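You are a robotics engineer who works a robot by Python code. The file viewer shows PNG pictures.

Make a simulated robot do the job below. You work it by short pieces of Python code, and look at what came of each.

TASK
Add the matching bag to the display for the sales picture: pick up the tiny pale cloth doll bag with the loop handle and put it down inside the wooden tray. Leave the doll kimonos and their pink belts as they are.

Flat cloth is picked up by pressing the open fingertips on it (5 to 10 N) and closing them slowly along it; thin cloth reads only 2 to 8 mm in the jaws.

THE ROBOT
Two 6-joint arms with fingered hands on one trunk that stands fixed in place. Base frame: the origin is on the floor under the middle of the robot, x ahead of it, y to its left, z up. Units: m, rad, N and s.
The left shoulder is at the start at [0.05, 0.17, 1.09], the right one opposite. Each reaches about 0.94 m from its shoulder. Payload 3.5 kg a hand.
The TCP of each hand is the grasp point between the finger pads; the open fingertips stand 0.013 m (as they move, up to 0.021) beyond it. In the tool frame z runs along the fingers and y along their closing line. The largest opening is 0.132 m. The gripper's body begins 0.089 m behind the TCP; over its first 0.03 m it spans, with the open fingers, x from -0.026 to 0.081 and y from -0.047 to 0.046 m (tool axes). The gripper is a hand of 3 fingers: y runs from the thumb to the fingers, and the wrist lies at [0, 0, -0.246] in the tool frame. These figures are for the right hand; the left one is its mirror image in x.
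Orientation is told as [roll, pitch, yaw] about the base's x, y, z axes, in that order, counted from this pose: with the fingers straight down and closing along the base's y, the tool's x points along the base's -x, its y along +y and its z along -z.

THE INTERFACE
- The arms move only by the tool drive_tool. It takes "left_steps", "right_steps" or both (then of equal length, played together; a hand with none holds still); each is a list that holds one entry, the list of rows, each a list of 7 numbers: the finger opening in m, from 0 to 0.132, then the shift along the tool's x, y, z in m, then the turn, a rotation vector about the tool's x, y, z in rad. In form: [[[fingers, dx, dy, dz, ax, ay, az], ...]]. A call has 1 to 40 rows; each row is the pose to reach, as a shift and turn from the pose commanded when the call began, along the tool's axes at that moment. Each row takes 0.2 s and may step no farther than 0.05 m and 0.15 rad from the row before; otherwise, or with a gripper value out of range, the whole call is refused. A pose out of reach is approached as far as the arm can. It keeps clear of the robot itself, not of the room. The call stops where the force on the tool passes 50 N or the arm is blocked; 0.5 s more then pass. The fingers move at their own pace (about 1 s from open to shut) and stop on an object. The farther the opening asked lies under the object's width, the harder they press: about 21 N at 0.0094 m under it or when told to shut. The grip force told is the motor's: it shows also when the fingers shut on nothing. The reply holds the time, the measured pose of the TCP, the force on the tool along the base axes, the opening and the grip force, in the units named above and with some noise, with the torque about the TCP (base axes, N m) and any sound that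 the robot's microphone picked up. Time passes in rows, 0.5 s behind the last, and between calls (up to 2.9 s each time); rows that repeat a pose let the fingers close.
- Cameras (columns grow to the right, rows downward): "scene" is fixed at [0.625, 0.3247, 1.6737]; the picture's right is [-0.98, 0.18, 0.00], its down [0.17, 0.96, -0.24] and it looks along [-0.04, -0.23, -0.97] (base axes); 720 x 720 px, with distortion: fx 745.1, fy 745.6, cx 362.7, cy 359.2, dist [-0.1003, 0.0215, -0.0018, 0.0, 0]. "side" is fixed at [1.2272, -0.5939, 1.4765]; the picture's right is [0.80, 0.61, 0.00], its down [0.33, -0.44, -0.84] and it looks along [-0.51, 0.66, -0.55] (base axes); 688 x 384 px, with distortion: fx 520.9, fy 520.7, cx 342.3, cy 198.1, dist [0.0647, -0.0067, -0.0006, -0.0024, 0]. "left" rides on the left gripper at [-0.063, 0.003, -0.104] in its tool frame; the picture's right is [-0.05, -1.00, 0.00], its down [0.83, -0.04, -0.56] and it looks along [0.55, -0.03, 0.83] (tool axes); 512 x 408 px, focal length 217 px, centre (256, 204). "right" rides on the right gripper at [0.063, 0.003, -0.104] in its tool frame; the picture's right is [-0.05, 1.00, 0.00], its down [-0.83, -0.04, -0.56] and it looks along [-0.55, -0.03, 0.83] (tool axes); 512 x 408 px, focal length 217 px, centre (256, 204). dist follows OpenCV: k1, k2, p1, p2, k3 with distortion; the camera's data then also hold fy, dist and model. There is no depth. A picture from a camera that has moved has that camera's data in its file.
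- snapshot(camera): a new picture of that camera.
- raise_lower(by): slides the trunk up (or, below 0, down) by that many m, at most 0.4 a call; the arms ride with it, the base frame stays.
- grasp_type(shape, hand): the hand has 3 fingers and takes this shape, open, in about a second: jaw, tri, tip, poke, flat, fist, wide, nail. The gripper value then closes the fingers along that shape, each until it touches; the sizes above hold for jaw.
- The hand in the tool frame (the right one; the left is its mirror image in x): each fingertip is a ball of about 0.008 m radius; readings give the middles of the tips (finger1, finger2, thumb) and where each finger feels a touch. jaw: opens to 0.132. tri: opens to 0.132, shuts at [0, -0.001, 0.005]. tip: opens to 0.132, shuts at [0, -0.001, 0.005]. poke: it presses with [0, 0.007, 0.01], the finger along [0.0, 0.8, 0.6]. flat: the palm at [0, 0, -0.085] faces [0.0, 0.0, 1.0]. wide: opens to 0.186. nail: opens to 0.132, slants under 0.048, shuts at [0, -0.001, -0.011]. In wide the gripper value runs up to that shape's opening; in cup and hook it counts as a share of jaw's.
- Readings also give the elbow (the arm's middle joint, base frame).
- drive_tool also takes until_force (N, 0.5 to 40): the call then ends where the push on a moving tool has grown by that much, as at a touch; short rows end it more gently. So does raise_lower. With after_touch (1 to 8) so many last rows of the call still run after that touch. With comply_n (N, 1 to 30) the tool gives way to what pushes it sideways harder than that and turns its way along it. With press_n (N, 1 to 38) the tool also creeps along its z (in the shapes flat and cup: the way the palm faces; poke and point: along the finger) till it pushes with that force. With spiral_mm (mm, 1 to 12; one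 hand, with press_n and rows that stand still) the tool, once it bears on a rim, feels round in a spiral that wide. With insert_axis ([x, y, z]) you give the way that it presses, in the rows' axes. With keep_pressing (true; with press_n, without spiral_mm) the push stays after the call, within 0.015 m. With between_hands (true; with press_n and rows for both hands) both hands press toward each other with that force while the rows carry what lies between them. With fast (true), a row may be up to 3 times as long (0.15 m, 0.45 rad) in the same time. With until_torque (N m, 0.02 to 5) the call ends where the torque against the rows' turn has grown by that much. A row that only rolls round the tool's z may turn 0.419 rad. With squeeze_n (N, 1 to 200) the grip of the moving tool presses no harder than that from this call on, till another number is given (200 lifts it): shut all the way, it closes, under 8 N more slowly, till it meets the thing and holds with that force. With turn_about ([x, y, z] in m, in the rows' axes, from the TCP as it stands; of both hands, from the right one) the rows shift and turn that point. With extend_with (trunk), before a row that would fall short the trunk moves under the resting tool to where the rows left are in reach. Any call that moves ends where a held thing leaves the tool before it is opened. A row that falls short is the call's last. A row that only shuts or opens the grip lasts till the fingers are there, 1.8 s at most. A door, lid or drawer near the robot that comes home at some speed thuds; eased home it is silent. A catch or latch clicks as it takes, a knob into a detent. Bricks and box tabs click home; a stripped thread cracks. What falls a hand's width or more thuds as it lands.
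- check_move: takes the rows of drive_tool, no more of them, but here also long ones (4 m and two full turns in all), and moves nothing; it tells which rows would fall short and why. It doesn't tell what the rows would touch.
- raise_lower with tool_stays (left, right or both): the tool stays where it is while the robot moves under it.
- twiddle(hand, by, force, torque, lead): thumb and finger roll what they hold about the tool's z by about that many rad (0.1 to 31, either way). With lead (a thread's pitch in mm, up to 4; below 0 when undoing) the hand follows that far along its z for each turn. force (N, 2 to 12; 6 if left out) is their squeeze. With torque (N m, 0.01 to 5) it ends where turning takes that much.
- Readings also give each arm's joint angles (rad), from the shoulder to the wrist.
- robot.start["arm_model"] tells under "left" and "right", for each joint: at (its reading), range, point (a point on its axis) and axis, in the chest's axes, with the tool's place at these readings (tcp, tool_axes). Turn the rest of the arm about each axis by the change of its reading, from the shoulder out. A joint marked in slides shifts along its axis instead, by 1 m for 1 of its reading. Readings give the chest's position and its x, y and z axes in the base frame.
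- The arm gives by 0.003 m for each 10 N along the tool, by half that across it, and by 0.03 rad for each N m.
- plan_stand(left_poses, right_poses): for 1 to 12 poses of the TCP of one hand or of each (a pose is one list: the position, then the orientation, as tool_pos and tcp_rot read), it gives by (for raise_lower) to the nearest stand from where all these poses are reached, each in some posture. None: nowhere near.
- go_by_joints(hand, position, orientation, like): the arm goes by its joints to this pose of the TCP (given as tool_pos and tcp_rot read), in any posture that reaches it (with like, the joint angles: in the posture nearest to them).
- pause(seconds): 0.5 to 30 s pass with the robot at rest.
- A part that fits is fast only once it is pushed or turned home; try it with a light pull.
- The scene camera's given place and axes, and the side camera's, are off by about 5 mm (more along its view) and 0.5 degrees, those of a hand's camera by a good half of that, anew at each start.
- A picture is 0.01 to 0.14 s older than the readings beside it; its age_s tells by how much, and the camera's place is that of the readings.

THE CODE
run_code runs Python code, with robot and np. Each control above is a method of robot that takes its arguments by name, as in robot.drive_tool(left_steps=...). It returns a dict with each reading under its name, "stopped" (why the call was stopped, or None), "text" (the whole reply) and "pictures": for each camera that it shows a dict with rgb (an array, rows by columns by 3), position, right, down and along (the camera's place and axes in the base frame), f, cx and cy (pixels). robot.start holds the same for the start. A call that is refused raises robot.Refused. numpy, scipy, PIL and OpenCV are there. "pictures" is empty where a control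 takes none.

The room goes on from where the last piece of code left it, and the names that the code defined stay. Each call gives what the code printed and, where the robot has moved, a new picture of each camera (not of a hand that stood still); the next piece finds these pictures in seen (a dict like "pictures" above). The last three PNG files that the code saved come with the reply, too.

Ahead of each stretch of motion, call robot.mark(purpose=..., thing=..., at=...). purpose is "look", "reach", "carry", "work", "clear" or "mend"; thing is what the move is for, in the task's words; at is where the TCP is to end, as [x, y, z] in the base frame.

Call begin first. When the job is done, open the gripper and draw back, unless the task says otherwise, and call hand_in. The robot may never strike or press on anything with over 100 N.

Request:
begin()

```text
The code runs in /workdir/runs/start0.
time_s: 0.0
left_tool_pos: [0.5221, 0.421, 0.9791]
left_tcp_rot: [0.002, 0.0, 0.001]
left_contact_force: [0.7, -0.7, -0.5]
left_ft_torque: [-0.01, -0.04, 0.01]
left_gripper_width: 0.1318
left_grip_force: 0.0
left_shape: jaw
left_fingertips: [[-0.0124, 0.0736, 0.0049], [0.0122, 0.0743, 0.0042], [-0.0007, -0.075, 0.0039]]
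left_joint angles: [0.487, 1.82, 0.0, 0.131, 0.0, -1.82, 1.086]
left_elbow: [0.4355, 0.3742, 1.2007]
right_tool_pos: [0.634, -0.1343, 0.9523]
right_tcp_rot: [0.0, 0.0, 0.0]
right_contact_force: [-0.2, 0.2, 0.1]
right_ft_torque: [-0.01, 0.01, 0.02]
right_gripper_width: 0.1321
right_grip_force: 0.1
right_shape: jaw
right_fingertips: [[0.0118, 0.0738, 0.0047], [-0.0125, 0.0736, 0.0047], [0.001, -0.075, 0.0041]]
right_joint angles: [-0.059, 1.756, 0.0, 0.175, 0.0, -1.756, -1.511]
right_elbow: [0.536, -0.14, 1.1818]
trunk travel left (down, up): [-0.575, 0.135]
chest position: [0.0002, -0.0004, 1.0885]
chest axes: [[1.0, 0.0004, -0.0002], [-0.0004, 1.0, -0.0003], [0.0002, 0.0003, 1.0]]
at 0 s; pictures: scene, right, left, side
```

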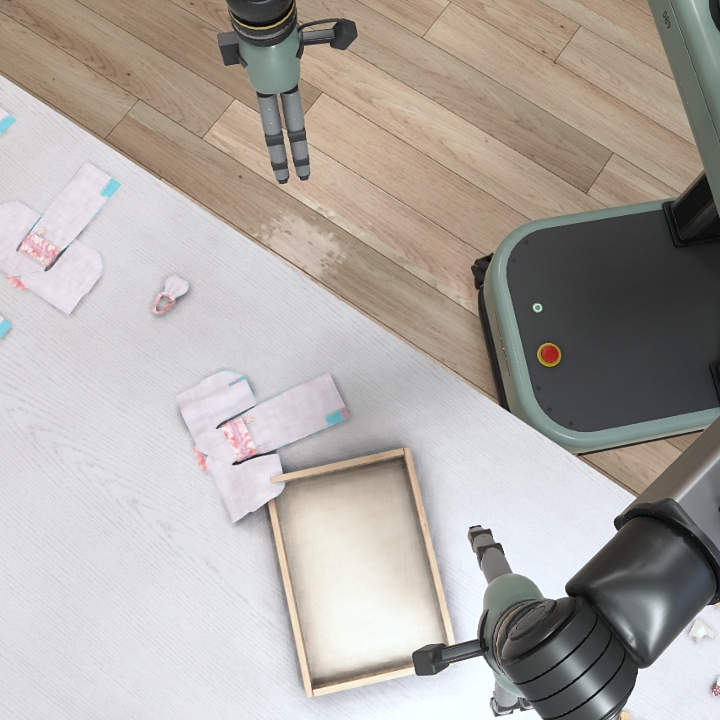

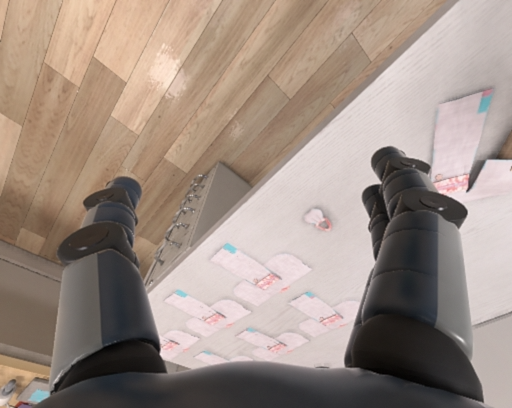

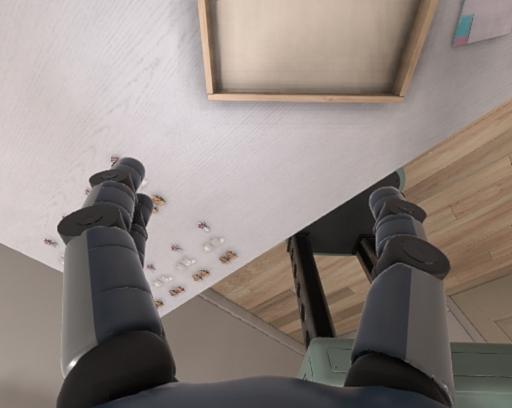

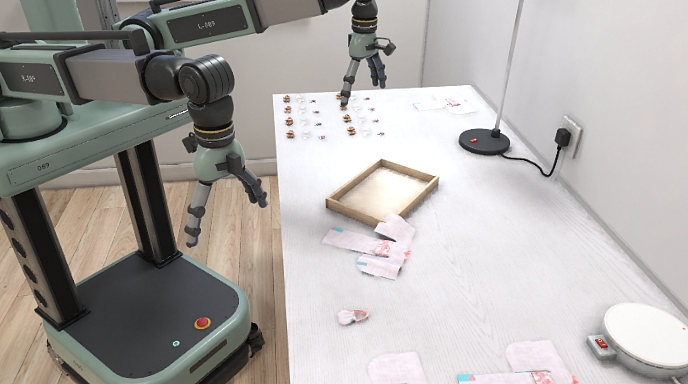

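```python
import numpy as np, cv2
from PIL import Image
S=robot.start
print(S.keys())
P=S['pictures']
for k,v in P.items():
    print(k,{a:(b if a!='rgb' else b.shape) for a,b in v.items()})
print(S['arm_model'])
def crop(p,box,s,name):
    im=Image.fromarray(p['rgb']).crop(box)
    im=im.resize((im.width*s,im.height*s),Image.BICUBIC); im.save(name)
crop(P['scene'],(130,255,210,335),10,'a.png')
crop(P['side'],(320,290,390,340),12,'b.png')
crop(P['right'],(285,190,355,250),12,'c.png')
```

```text
dict_keys(['stopped', 'text', 'time_s', 'left_tool_pos', 'left_tcp_rot', 'left_contact_force', 'left_ft_torque', 'left_gripper_width', 'left_grip_force', 'left_shape', 'left_fingertips', 'left_joint angles', 'left_elbow', 'right_tool_pos', 'right_tcp_rot', 'right_contact_force', 'right_ft_torque', 'right_gripper_width', 'right_grip_force', 'right_shape', 'right_fingertips', 'right_joint angles', 'right_elbow', 'trunk travel left (down, up)', 'chest position', 'chest axes', 'pictures', 'arm_model'])
scene {'position': array([0.625 , 0.3247, 1.6737]), 'right': array([-0.984 ,  0.1779,  0.    ]), 'down': array([ 0.1729,  0.9564, -0.2354]), 'along': array([-0.0419, -0.2316, -0.9719]), 'f': 745.1, 'cx': 362.7, 'cy': 359.2, 'fy': 745.6, 'dist': array([-0.1003,  0.0215, -0.0018,  0.    ,  0.    ]), 'model': 'radial', 'age_s': 0.059, 'rgb': (720, 720, 3)}
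right {'position': array([ 0.5694, -0.1307,  1.0575]), 'right': array([ 5.020e-02,  9.987e-01, -2.000e-04]), 'down': array([ 0.8306, -0.0417,  0.5552]), 'along': array([ 0.5545, -0.028 , -0.8317]), 'f': 217.2, 'cx': 256.0, 'cy': 204.0, 'age_s': 0.039, 'rgb': (408, 512, 3)}
left {'position': array([0.5858, 0.4224, 1.0832]), 'right': array([ 0.0531, -0.9986,  0.0011]), 'down': array([-0.8306, -0.0435,  0.5551]), 'along': array([-0.5542, -0.0304, -0.8318]), 'f': 217.2, 'cx': 256.0, 'cy': 204.0, 'age_s': 0.047, 'rgb': (408, 512, 3)}
side {'position': array([ 1.2272, -0.5939,  1.4765]), 'right': array([0.7956, 0.6058, 0.    ]), 'down': array([ 0.3328, -0.4371, -0.8356]), 'along': array([-0.5062,  0.6648, -0.5494]), 'f': 520.9, 'cx': 342.3, 'cy': 198.1, 'fy': 520.7, 'dist': array([ 0.0647, -0.0067, -0.0006, -0.0024,  0.    ]), 'model': 'radial', 'age_s': 0.064, 'rgb': (384, 688, 3)}
{'left': {'at': [0.48625, 1.8202, 0.0, 0.1309, 0.0, -1.8202, 1.08507], 'range': [[-1.8675, 1.8675], [0.66323, 2.40855], [0.0, 0.0], [0.0, 0.27925], [-2.86234, 2.86234], [-2.00713, 2.00713], [-3.00197, 3.00197]], 'point': [[0.0498, 0.1697, -0.1292], [0.0498, 0.1696, 0.0008], [0.3068, 0.3055, 0.0749], [0.436, 0.3738, 0.1122], [0.436, 0.3738, 0.1122], [0.5217, 0.419, 0.1369], [0.5217, 0.4191, 0.0719]], 'axis': [[-0.0002, -0.0003, 1.0], [0.4673, -0.8841, -0.0002], [0.0, 0.0, 0.0], [0.8567, 0.4527, 0.2471], [-0.8567, -0.4527, -0.2471], [0.4673, -0.8841, -0.0002], [-0.0001, -0.0003, 1.0]], 'slides': [False, False, False, True, False, False, False], 'tcp': [0.5218, 0.4191, -0.1095], 'tool_axes': [[-1.0, -0.0004, -0.0001], [-0.0004, 1.0, 0.0003], [0.0001, 0.0003, -1.0]]}, 'right': {'at': [-0.05986, 1.7565, 0.0, 0.17401, 0.0, -1.75632, -1.51128], 'range': [[-1.8675, 1.8675], [0.66323, 2.40855], [0.0, 0.0],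 [0.0, 0.27925], [-2.86234, 2.86234], [-2.00713, 2.00713], [-3.00197, 3.00197]], 'point': [[0.0498, -0.1703, -0.1293], [0.0498, -0.1704, 0.0007], [0.3441, -0.1527, 0.0561], [0.5344, -0.1413, 0.0919], [0.5344, -0.1413, 0.0919], [0.6325, -0.1355, 0.1104], [0.6325, -0.1355, 0.0454]], 'axis': [[0.0002, 0.0003, -1.0], [0.0598, -0.9982, -0.0003], [0.0, 0.0, 0.0], [0.981, 0.0587, 0.1848], [0.981, 0.0587, 0.1848], [0.0598, -0.9982, -0.0003], [0.0002, 0.0003, -1.0]], 'slides': [False, False, False, True, False, False, False], 'tcp': [0.6326, -0.1354, -0.1359], 'tool_axes': [[-1.0, -0.0003, -0.0002], [-0.0003, 1.0, 0.0003], [0.0002, 0.0003, -1.0]]}}
at 0 s; pictures: a.png, b.png, c.png
```

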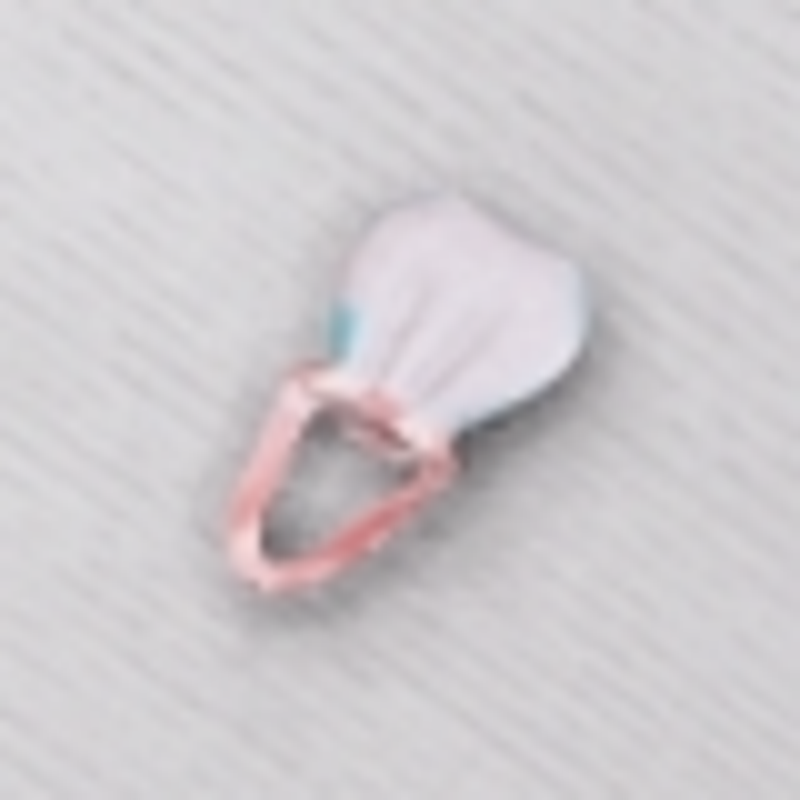

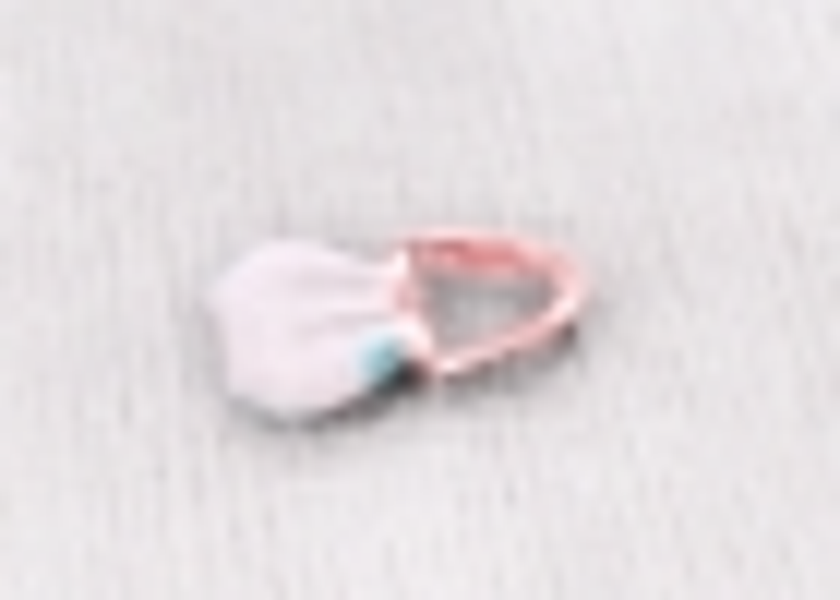

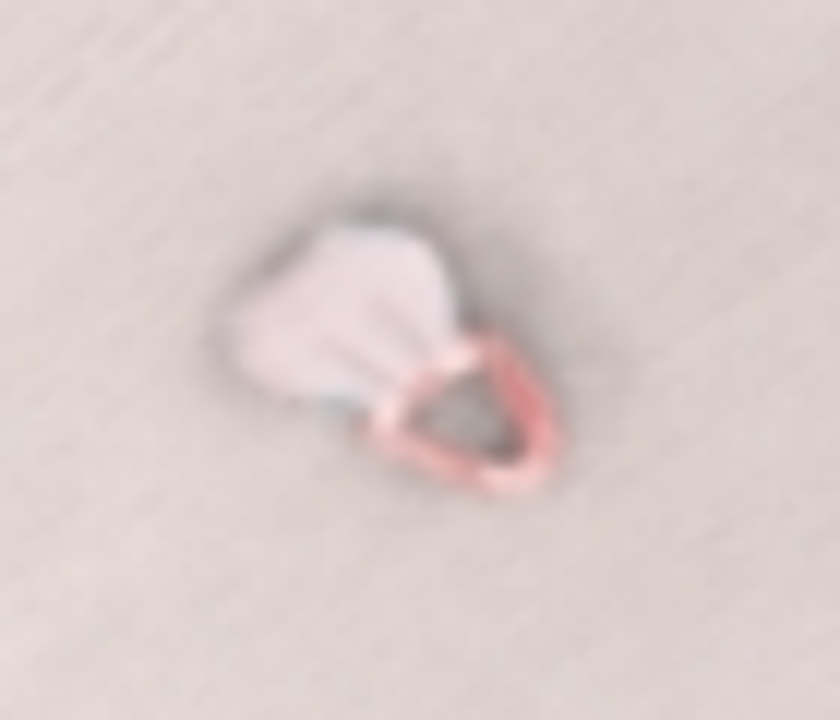

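```python
def ray(p,uv):
    K=np.array([[p['f'],0,p['cx']],[0,p.get('fy',p['f']),p['cy']],[0,0,1]])
    d=p.get('dist',np.zeros(5))
    n=cv2.undistortPoints(np.array([[uv]],float),K,np.array(d,float))[0,0]
    v=n[0]*p['right']+n[1]*p['down']+p['along']
    return p['position'],v/np.linalg.norm(v)
def tri(*obs):
    A=np.zeros((3,3));b=np.zeros(3);R=[]
    for p,uv in obs:
        o,v=ray(p,uv);M=np.eye(3)-np.outer(v,v);A+=M;b+=M@o;R.append((o,M))
    x=np.linalg.solve(A,b)
    return x.round(4),[round(float(np.linalg.norm(M@(x-o))),4) for o,M in R]
def onz(p,uv,z):
    o,v=ray(p,uv);return o+v*(z-o[2])/v[2]
def proj(p,X):
    K=np.array([[p['f'],0,p['cx']],[0,p.get('fy',p['f']),p['cy']],[0,0,1]])
    d=np.array(p.get('dist',np.zeros(5)),float)
    X=np.array(X,float)-p['position'];c=np.array([X@p['right'],X@p['down'],X@p['along']])
    return cv2.projectPoints(c[None],np.zeros(3),np.zeros(3),K,d)[0][0,0]
sc=lambda x,y:(130+x/10-.5,255+y/10-.5)
sd=lambda x,y:(320+x/12-.5,290+y/12-.5)
rt=lambda x,y:(285+x/12-.5,190+y/12-.5)
for n,a,b,c in [('tip',(255,575),(580,295),(530,475)),('neckA',(305,380),(430,365),(385,425)),('neckB',(445,455),(410,245),(480,345)),('body',(460,305),(305,325),(350,315))]:
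    print(n,tri((P['scene'],sc(*a)),(P['side'],sd(*b)),(P['right'],rt(*c))),tri((P['scene'],sc(*a)),(P['side'],sd(*b))),tri((P['scene'],sc(*a)),(P['right'],rt(*c))))
crop(P['scene'],(160,350,480,710),3,'a.png')
crop(P['side'],(300,140,460,300),6,'b.png')
crop(P['left'],(180,0,512,140),3,'c.png')
```

```text
tip (array([ 0.8396, -0.0066,  0.7497]), [0.0014, 0.0027, 0.0033]) (array([ 0.84  , -0.0052,  0.7524]), [0.0003, 0.0003]) (array([ 0.842 , -0.0078,  0.7441]), [0.0002, 0.0002])
neckA (array([ 0.8292, -0.0314,  0.7494]), [0.0022, 0.0018, 0.0026]) (array([ 0.8302, -0.031 ,  0.7522]), [0.0008, 0.0008]) (array([ 0.8314, -0.0323,  0.7448]), [0.0014, 0.0014])
neckB (array([ 0.8127, -0.0173,  0.7519]), [0.0011, 0.0038, 0.0043]) (array([ 0.8134, -0.0155,  0.7553]), [0.0004, 0.0004]) (array([ 0.8149, -0.0192,  0.7453]), [0.0003, 0.0003])
body (array([ 0.8082, -0.0378,  0.7495]), [0.0017, 0.0028, 0.0034]) (array([ 0.8093, -0.0369,  0.7527]), [0.0, 0.0]) (array([ 0.8101, -0.0394,  0.7441]), [0.0011, 0.0011])
at 0 s; pictures: a.png, b.png, c.png
```

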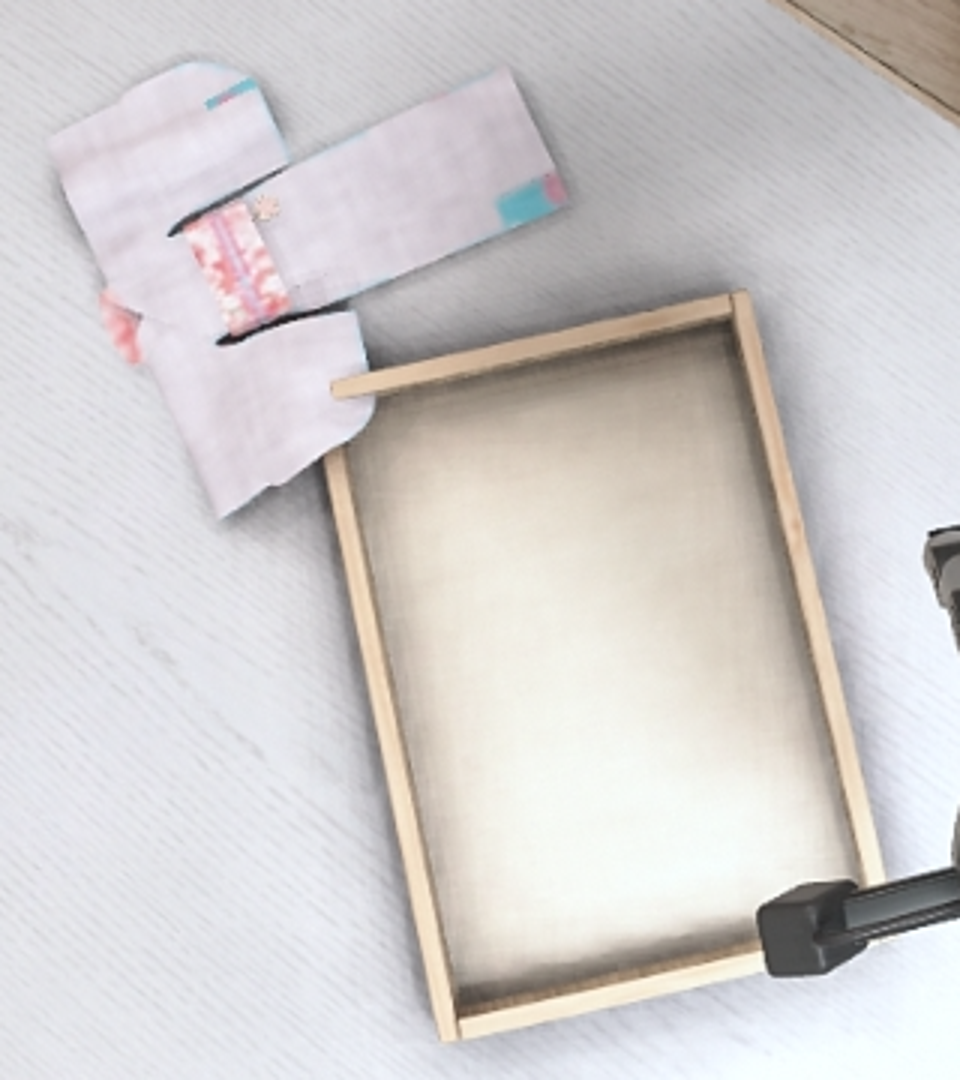

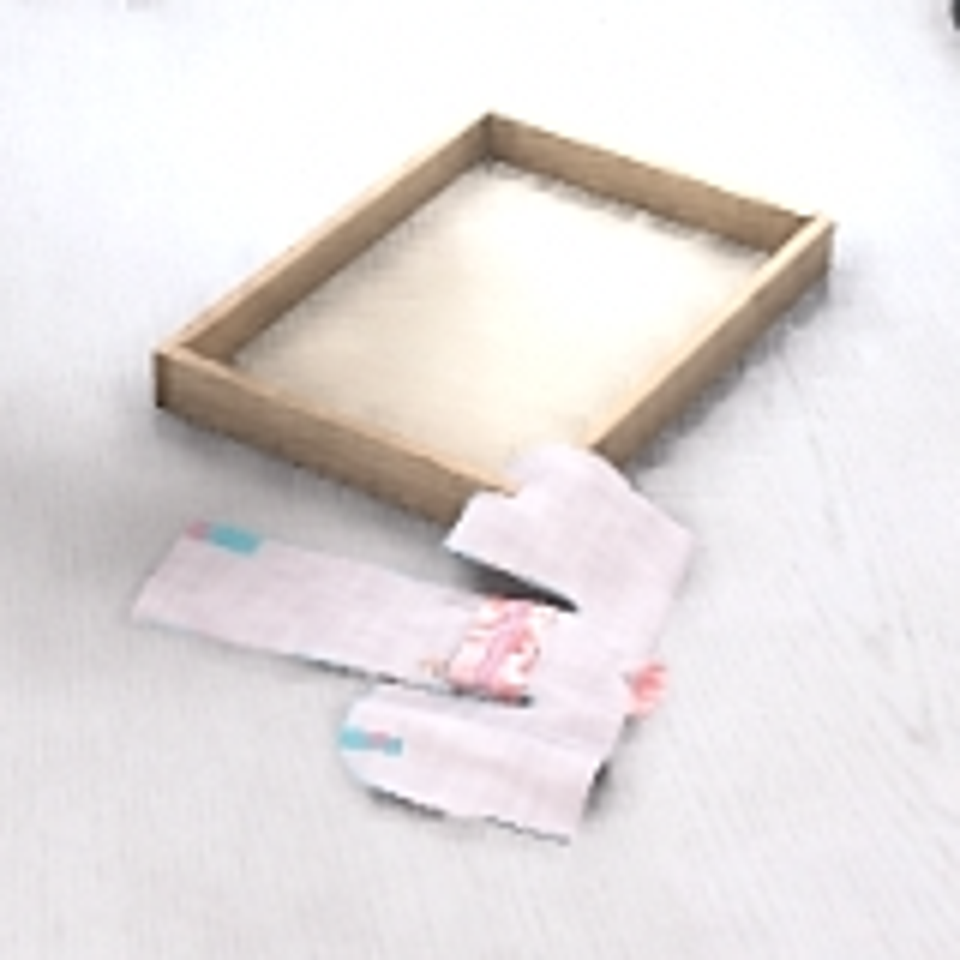

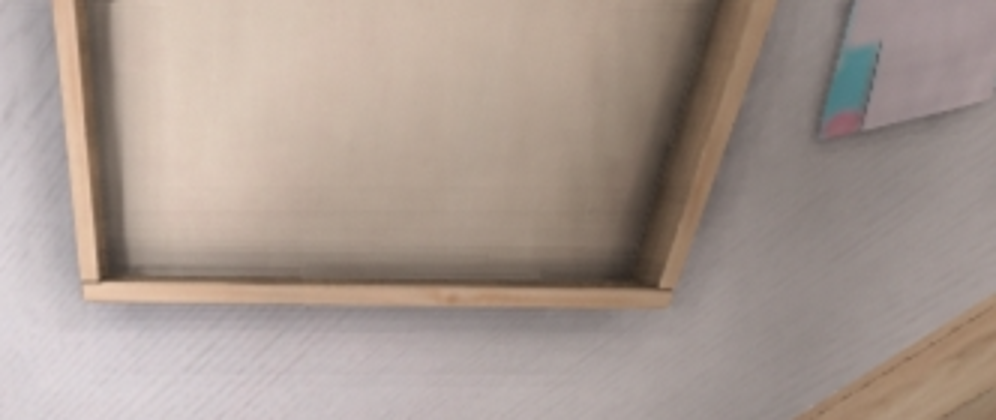

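```python
sc2=lambda x,y:(160+x/3-.5,350+y/3-.5)
sd2=lambda x,y:(300+x/6-.5,140+y/6-.5)
lf2=lambda x,y:(180+x/3-.5,0+y/3-.5)
print('tray near',tri((P['scene'],sc2(748,289)),(P['side'],sd2(155,352)),(P['left'],lf2(670,307))))
print('tray far',tri((P['scene'],sc2(441,1040)),(P['side'],sd2(836,222))))
print('tray c3',tri((P['side'],sd2(490,110)),(P['left'],lf2(85,302))))
print('kim corner',tri((P['scene'],sc2(568,204)),(P['side'],sd2(192,520)),(P['left'],lf2(823,137))),tri((P['scene'],sc2(568,204)),(P['side'],sd2(192,520)),(P['right'],(494,89))))
print('kim corner2',tri((P['scene'],sc2(509,68)),(P['side'],sd2(132,612)),(P['right'],(437,103))))
for uv in [(748,289),(441,1040),(332,385)]: print(onz(P['scene'],sc2(*uv),0.775))
print('bottom corner',[onz(P['side'],sd2(158,408),z) for z in (.735,.74,.745)])
for n,a in [('tip',(255,575)),('neckA',(305,380)),('neckB',(445,455)),('body',(460,305)),('bA',(350,260)),('bB',(570,360)),('cornerA',(450,195)),('cornerB',(580,270))]:
    print(n,onz(P['scene'],sc(*a),.749).round(4))
for yaw in (0,0.75,-0.8,-2.3,2.3):
    print(yaw,robot.plan_stand(right_poses=[[.809,-.038,.755,0,0,yaw],[.809,-.038,.85,0,0,yaw],[.63,.33,.76,0,0,yaw],[.63,.33,.88,0,0,yaw]])['text'])
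```

```text
tray near (array([0.5499, 0.2279, 0.7757]), [0.0014, 0.0009, 0.0014])
tray far (array([0.7198, 0.4887, 0.7755]), [0.0, 0.0])
tray c3 (array([0.5401, 0.4833, 0.7736]), [0.0023, 0.0023])
kim corner (array([0.6132, 0.1754, 0.7494]), [0.0025, 0.003, 0.0015]) (array([0.6145, 0.1727, 0.7488]), [0.0027, 0.004, 0.004])
kim corner2 (array([0.6297, 0.1114, 0.7468]), [0.0016, 0.0051, 0.0059])
[0.55052052 0.22652737 0.775     ]
[0.71984611 0.48878008 0.775     ]
[0.72161096 0.23493373 0.775     ]
bottom corner [array([0.53712264, 0.24386525, 0.735     ]), array([0.54177589, 0.23821612, 0.74      ]), array([0.54642914, 0.232567  , 0.745     ])]
tip [ 0.8411 -0.0062  0.749 ]
neckA [ 0.8315 -0.0317  0.749 ]
neckB [ 0.8144 -0.0181  0.749 ]
body [ 0.81   -0.0383  0.749 ]
bA [ 0.8238 -0.0473  0.749 ]
bB [ 0.7965 -0.0281  0.749 ]
cornerA [ 0.8096 -0.0539  0.749 ]
cornerB [ 0.7937 -0.0403  0.749 ]
0 by: None
0.75 by: None
-0.8 by: None
-2.3 by: None
2.3 by: None
at 0 s; pictures: scene, side
```

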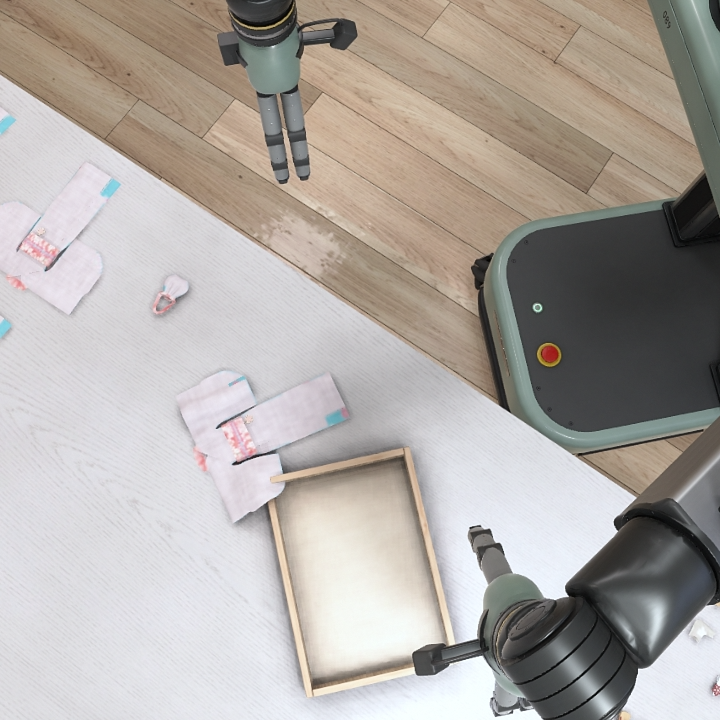

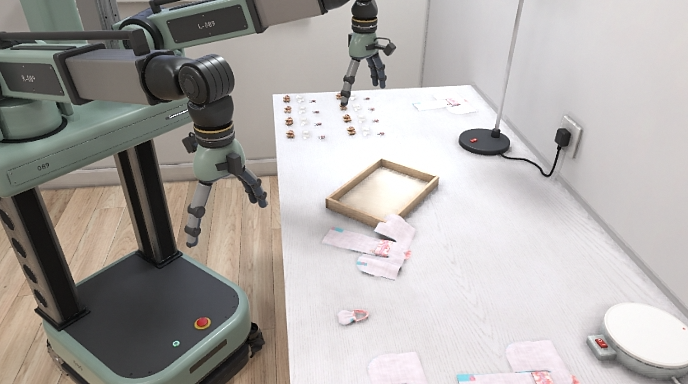

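```python
from scipy.spatial.transform import Rotation as Rot, Slerp
R0=np.diag([-1.,1,-1])
def Rof(rpy): return Rot.from_euler('xyz',rpy).as_matrix()@R0
def rows_from(p0,Rs,poses):
    out=[]
    for g,p,R in poses:
        out.append([float(g),*map(float,Rs.T@(np.array(p)-p0)),*map(float,Rot.from_matrix(Rs.T@R).as_rotvec())])
    return out
p0=np.array(S['right_tool_pos']);Rs=Rof(S['right_tcp_rot'])
for yaw,lean in [(52,30),(50,32),(45,28),(40,25),(30,22)]:
    R=Rof([0,-np.radians(lean),np.radians(yaw)])
    ps=[[.809,-.04,.82],[.809,-.04,.752],[.80,-.03,.85],[.70,.2,.86],[.635,.32,.85],[.635,.32,.76]]
    r=robot.check_move(right_steps=[rows_from(p0,Rs,[(.06,p,R) for p in ps])])
    print(yaw,lean,r['text'])
def topview(p,c,z,half=.05,n=600):
    xs=np.linspace(half,-half,n)
    X,Y=np.meshgrid(c[0]+xs,c[1]+xs,indexing='ij')   # up = +x, left = +y
    W=np.stack([X,Y,np.full_like(X,z)],-1).reshape(-1,3)-p['position']
    C=np.stack([W@p['right'],W@p['down'],W@p['along']],1)
    K=np.array([[p['f'],0,p['cx']],[0,p.get('fy',p['f']),p['cy']],[0,0,1]])
    uv=cv2.projectPoints(C,np.zeros(3),np.zeros(3),K,np.array(p.get('dist',np.zeros(5)),float))[0].reshape(n,n,2).astype(np.float32)
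    im=cv2.remap(p['rgb'],uv[...,0],uv[...,1],cv2.INTER_CUBIC)
    for k in np.arange(0,2*half+1e-6,.01):
        i=int(round(k/(2*half)*(n-1)))
        for k2 in np.arange(0,2*half+1e-6,.01):
            j=int(round(k2/(2*half)*(n-1))); cv2.circle(im,(i,j),2,(0,0,255),-1)
    cv2.drawMarker(im,(n//2,n//2),(0,160,0),cv2.MARKER_CROSS,20,1)
    return im
Image.fromarray(np.hstack([topview(P[k],(.82,-.03),.75,n=500) for k in ('scene','side','right')])).save('a.png')
```

```text
52 30 every row is in reach
right fingertips at the last pose, as now bent (base frame): [[0.57, 0.359, 0.751], [0.583, 0.375, 0.763], [0.694, 0.275, 0.758]]
50 32 every row is in reach
right fingertips at the last pose, as now bent (base frame): [[0.572, 0.361, 0.75], [0.585, 0.377, 0.763], [0.692, 0.273, 0.758]]
45 28 every row is in reach
right fingertips at the last pose, as now bent (base frame): [[0.575, 0.366, 0.751], [0.59, 0.381, 0.762], [0.688, 0.268, 0.757]]
40 25 every row is in reach
right fingertips at the last pose, as now bent (base frame): [[0.579, 0.37, 0.751], [0.596, 0.384, 0.762], [0.683, 0.263, 0.757]]
30 22 every row is in reach
right fingertips at the last pose, as now bent (base frame): [[0.589, 0.379, 0.752], [0.608, 0.39, 0.761], [0.672, 0.255, 0.757]]
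at 0 s; pictures: scene, side, a.png
```

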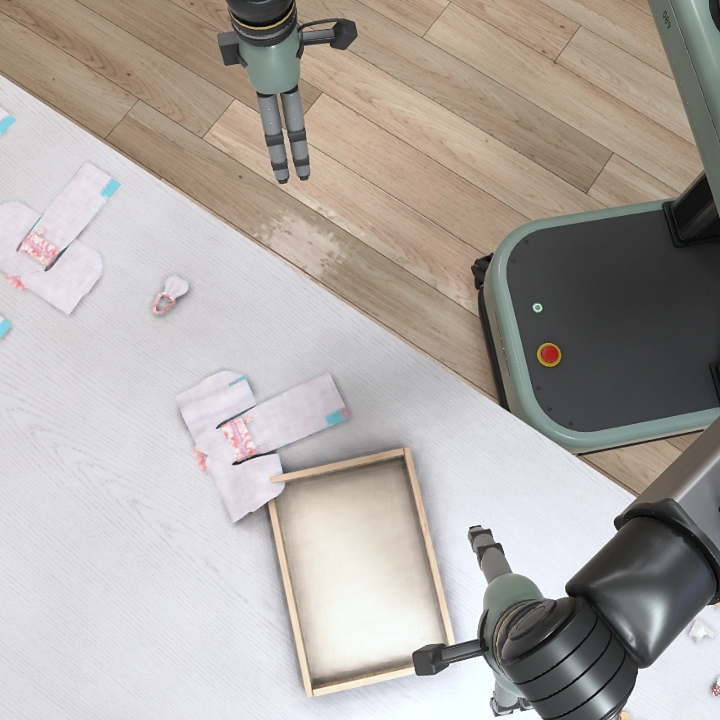

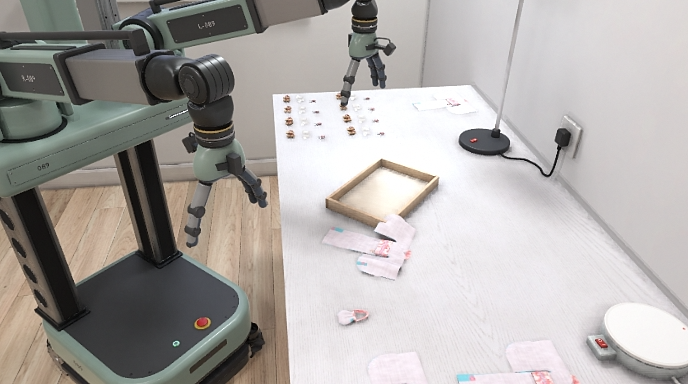

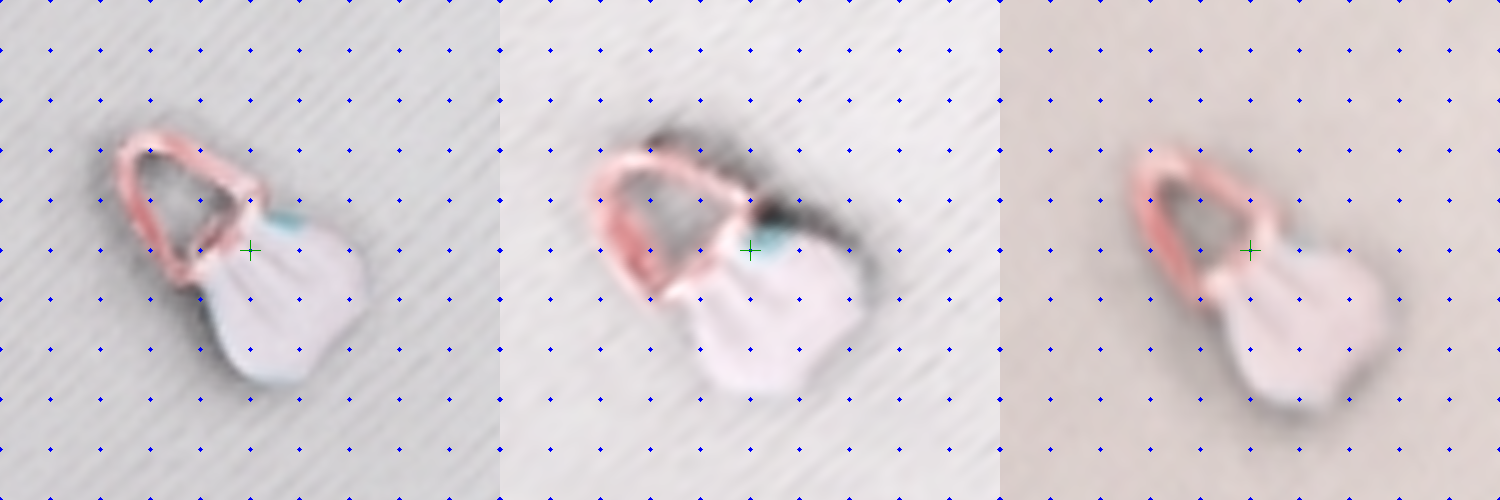

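```python
robot.mark(purpose="reach",thing="tiny pale cloth doll bag",at=[0.809,-0.04,0.755])
r=robot.grasp_type(shape='tip',hand='right')
print(r['text'])
```

```text
time_s: 0.9
left_tool_pos: [0.5224, 0.4211, 0.9791]
left_tcp_rot: [0.002, 0.0, 0.001]
left_contact_force: [-0.2, 0.4, 0.2]
left_ft_torque: [0.03, -0.02, 0.01]
left_gripper_width: 0.1318
left_grip_force: 0.0
left_shape: jaw
left_fingertips: [[-0.0124, 0.0736, 0.0049], [0.0122, 0.0743, 0.0042], [-0.0007, -0.075, 0.0039]]
left_joint angles: [0.487, 1.82, 0.0, 0.131, 0.0, -1.82, 1.084]
left_elbow: [0.4372, 0.3755, 1.2007]
right_tool_pos: [0.6341, -0.1343, 0.9526]
right_tcp_rot: [0.0, 0.0, 0.0]
right_contact_force: [0.1, 0.2, -0.9]
right_ft_torque: [-0.01, 0.02, 0.02]
right_gripper_width: 0.1321
right_grip_force: 0.0
right_shape: tip
right_fingertips: [[0.0118, 0.0738, 0.0047], [-0.0125, 0.0736, 0.0047], [0.001, -0.075, 0.0041]]
right_joint angles: [-0.061, 1.758, 0.0, 0.175, 0.0, -1.758, -1.511]
right_elbow: [0.536, -0.14, 1.1818]
trunk travel left (down, up): [-0.575, 0.135]
chest position: [0.0002, -0.0004, 1.0885]
chest axes: [[1.0, 0.0, -0.0002], [0.0, 1.0, -0.0003], [0.0002, 0.0003, 1.0]]
at 1 s; pictures: scene, side
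```

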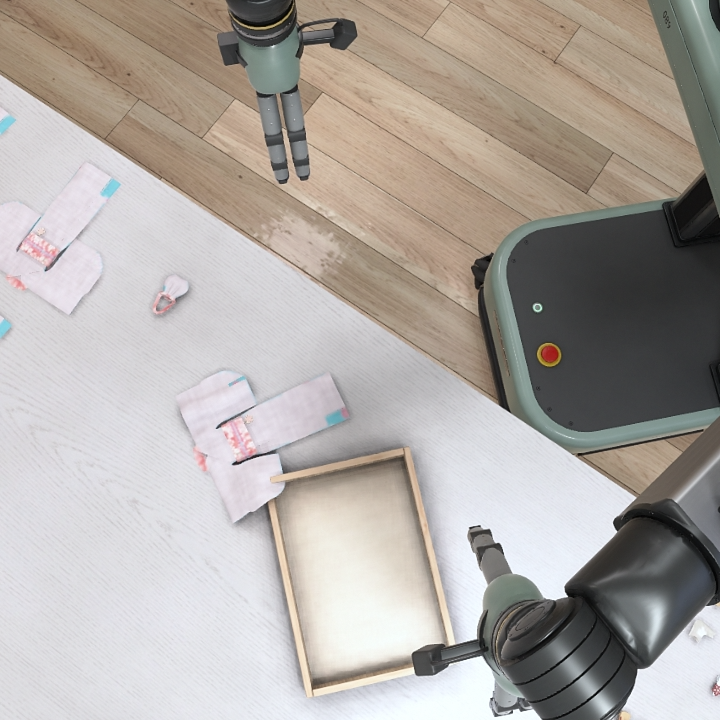

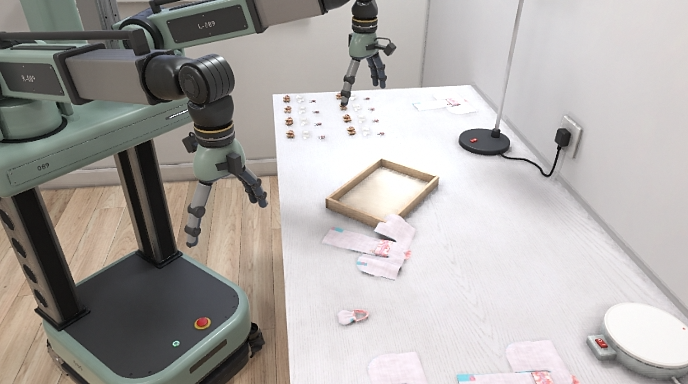

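```python
def smooth(t): return t*t*(3-2*t)
def path(pa,Ra,pb,Rb,ga,gb,n,via=None):
    sl=Slerp([0,1],Rot.from_matrix([Ra,Rb]));out=[]
    for i in range(1,n+1):
        t=i/n; s=0.5*t+0.5*smooth(t)
        if via is None: p=pa+(pb-pa)*s
        else:
            pts=[pa]+[np.array(v,float) for v in via]+[pb]
            while len(pts)>1: pts=[a+(b-a)*s for a,b in zip(pts,pts[1:])]
            p=pts[0]
        out.append((ga+(gb-ga)*min(1,t*1.3),p,sl(s).as_matrix()))
    return out
def steps(rows):
    a=np.vstack([np.zeros(7),rows]);d=np.diff(a,axis=0)
    return np.linalg.norm(d[:,1:4],axis=1).max().round(3),np.linalg.norm(d[:,4:],axis=1).max().round(3)
cur_p=np.array(r['right_tool_pos']);cur_R=Rof(r['right_tcp_rot'])
Rg=Rof([0,-np.radians(27),np.radians(43)])
G=np.array([.809,-.04,.757])
pre=G-0.055*Rg[:,2]+[0,0,.008]
rows=rows_from(cur_p,cur_R,path(cur_p,cur_R,pre,Rg,.132,.056,9,via=[pre+[-.03,-.02,.08]]))
print(pre,steps(rows))
print(robot.check_move(right_steps=[rows])['text'])
robot.mark(purpose="reach",thing="tiny pale cloth doll bag",at=list(map(float,pre)))
r=robot.drive_tool(right_steps=[rows]);cur_p,cur_R=pre,Rg
def show(r): print('\n'.join(l for l in r['text'].split('\n') if not l.startswith('left_')),'| stopped:',r['stopped'])
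show(r)
```

```text
[ 0.79073848 -0.05702914  0.81400536] (np.float64(0.033), np.float64(0.122))
every row is in reach
right fingertips at the last pose, as now bent (base frame): [[0.733, -0.009, 0.805], [0.748, 0.005, 0.816], [0.842, -0.111, 0.811]]
time_s: 3.8
right_tool_pos: [0.7904, -0.0572, 0.8151]
right_tcp_rot: [0.004, -0.47, 0.746]
right_contact_force: [-0.6, -0.9, 0.0]
right_ft_torque: [-0.01, -0.01, 0.0]
right_gripper_width: 0.0558
right_grip_force: 0.1
right_shape: tip
right_fingertips: [[0.0124, 0.0363, 0.0046], [-0.0118, 0.0361, 0.0046], [0.0005, -0.0364, 0.0038]]
right_joint angles: [-0.054, 1.487, 0.0, 0.241, 0.328, -1.136, -2.349]
right_elbow: [0.6086, -0.1377, 1.0433]
right joints allow a turn about the tool's z of: [5.236, -0.524]
trunk travel left (down, up): [-0.575, 0.135]
chest position: [0.0003, -0.0004, 1.0885]
chest axes: [[1.0, 0.0, -0.0003], [0.0, 1.0, -0.0003], [0.0003, 0.0003, 1.0]] | stopped: None
at 4 s; pictures: scene, right, side
```

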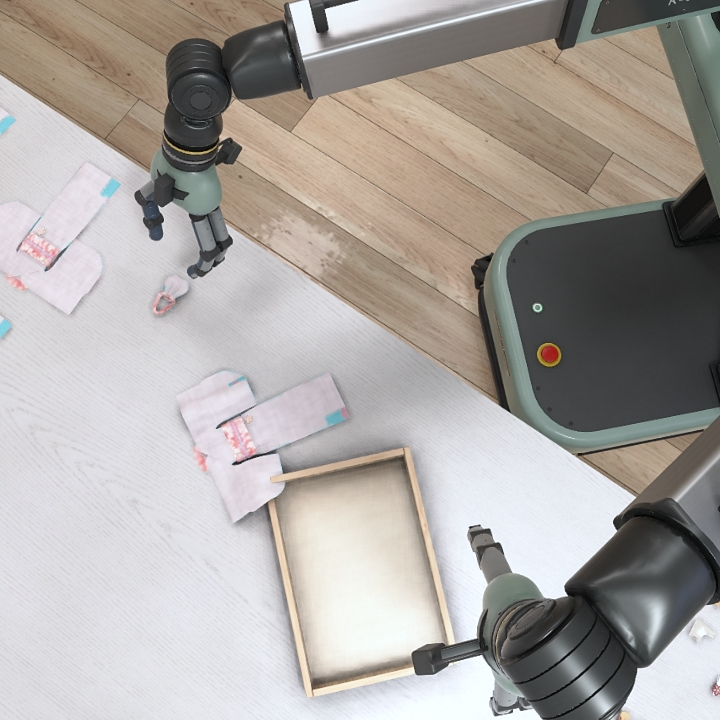

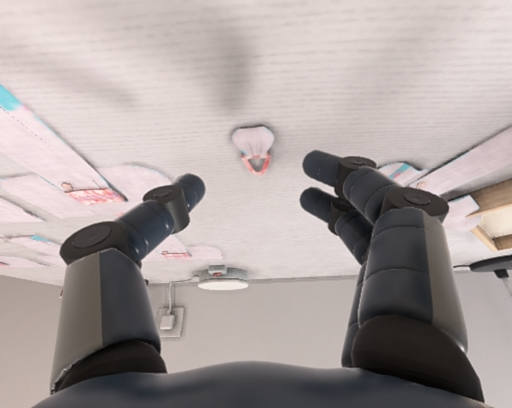

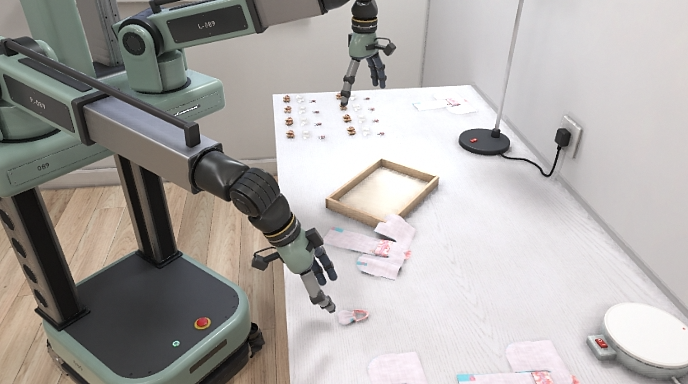

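```python
Q=dict(seen)
print({a:b for a,b in Q['right'].items() if a!='rgb'})
crop(Q['right'],(215,110,295,190),11,'a.png')
Image.fromarray(np.hstack([topview(Q[k],(.82,-.03),.75,n=500) for k in ('scene','side','right')])).save('b.png')
```

```text
{'position': array([ 0.7119, -0.1257,  0.8801]), 'right': array([-0.6459,  0.763 ,  0.0257]), 'down': array([0.39  , 0.301 , 0.8703]), 'along': array([ 0.6562,  0.5721, -0.492 ]), 'f': 217.2, 'cx': 256.0, 'cy': 204.0, 'age_s': 0.031}
at 4 s; pictures: a.png, b.png
```

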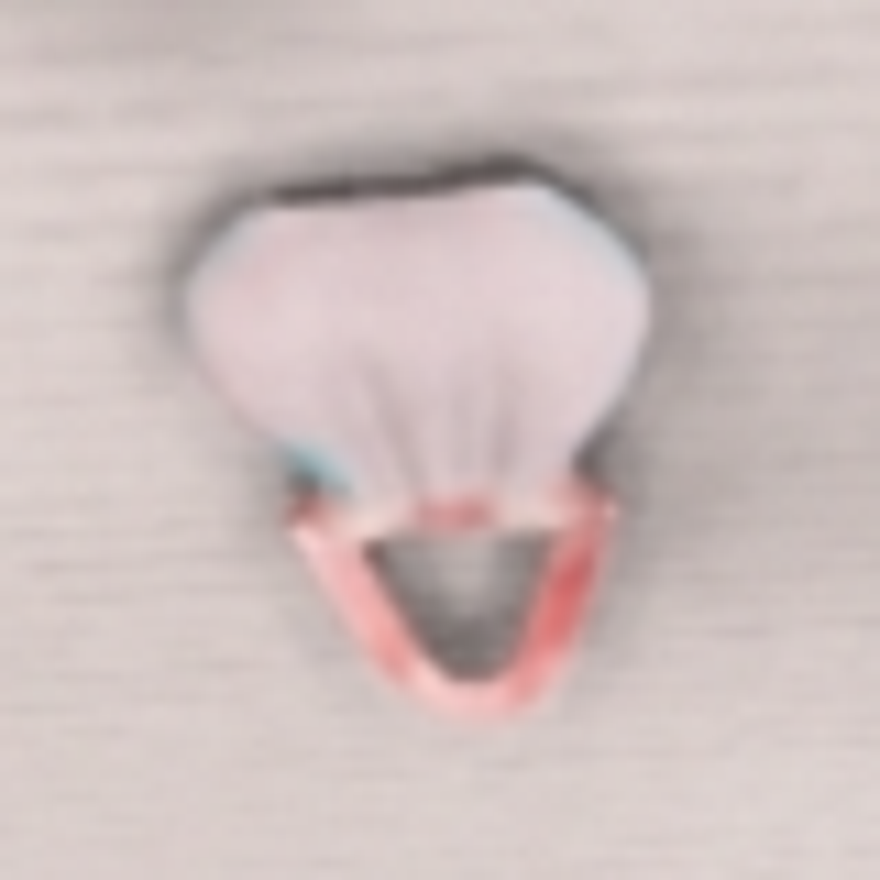

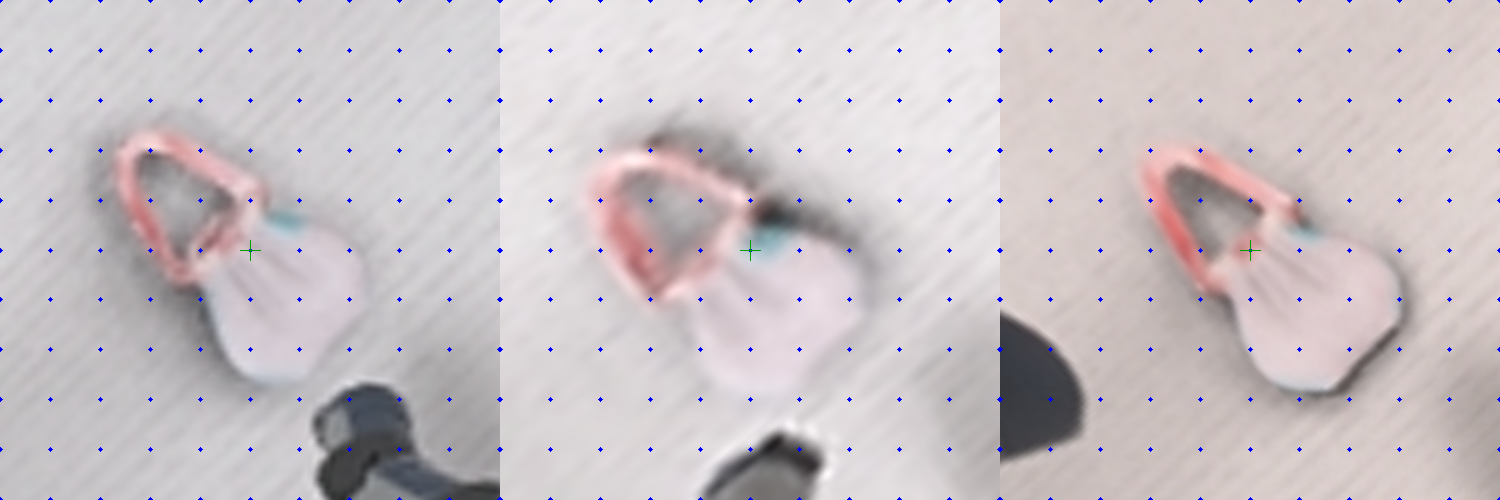

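```python
def tipsW(r):
    return np.array(r['right_tool_pos'])+np.array(r['right_fingertips'])@Rof(r['right_tcp_rot']).T
def overlay(p,pts,box,s,rad=.008):
    im=np.array(Image.fromarray(p['rgb']).crop(box).resize(((box[2]-box[0])*s,(box[3]-box[1])*s),Image.BICUBIC))
    for X in pts:
        v=X-p['position'];v/=np.linalg.norm(v);a=np.cross(v,[0,0,1.]);a/=np.linalg.norm(a);b=np.cross(v,a)
        for t in np.linspace(0,2*np.pi,24,endpoint=False):
            uv=proj(p,X+rad*(np.cos(t)*a+np.sin(t)*b))
            cv2.circle(im,(int((uv[0]+.5-box[0])*s),int((uv[1]+.5-box[1])*s)),2,(0,255,0),-1)
    return im
T=tipsW(r);print(T)
Image.fromarray(overlay(Q['right'],T,(150,110,370,240),6)).save('a.png')
Image.fromarray(overlay(Q['scene'],T,(130,200,240,325),8)).save('b.png')
Image.fromarray(overlay(Q['side'],T,(290,245,385,335),10)).save('c.png')
rq=lambda x,y:(215+x/11-.5,110+y/11-.5)
for n,a,b,c,d in [('tip',(255,575),(580,295),(530,475),(480,705)),('neckA',(305,380),(430,365),(385,425),(310,520)),('neckB',(445,455),(410,245),(480,345),(595,505))]:
    print(n,tri((P['right'],rt(*c)),(Q['right'],rq(*d))),tri((P['scene'],sc(*a)),(Q['right'],rq(*d))),tri((P['side'],sd(*b)),(Q['right'],rq(*d))))
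```

```text
[[ 0.75911311 -0.03666175  0.80551248]
 [ 0.7750947  -0.02216464  0.81647162]
 [ 0.81607933 -0.08301091  0.81135581]]
tip (array([ 0.8413, -0.0083,  0.7458]), [0.0007, 0.0007]) (array([ 0.8422, -0.0077,  0.7454]), [0.0003, 0.0003]) (array([ 0.8398, -0.0077,  0.7502]), [0.0032, 0.0032])
neckA (array([ 0.8397, -0.0285,  0.7353]), [0.0014, 0.0014]) (array([ 0.8331, -0.034 ,  0.7441]), [0.0005, 0.0005]) (array([ 0.8296, -0.0345,  0.7507]), [0.0034, 0.0034])
neckB (array([ 0.814 , -0.0197,  0.7473]), [0.0007, 0.0007]) (array([ 0.815 , -0.0189,  0.7469]), [0.0002, 0.0002]) (array([ 0.8133, -0.0178,  0.7519]), [0.0041, 0.0041])
at 4 s; pictures: a.png, b.png, c.png
```

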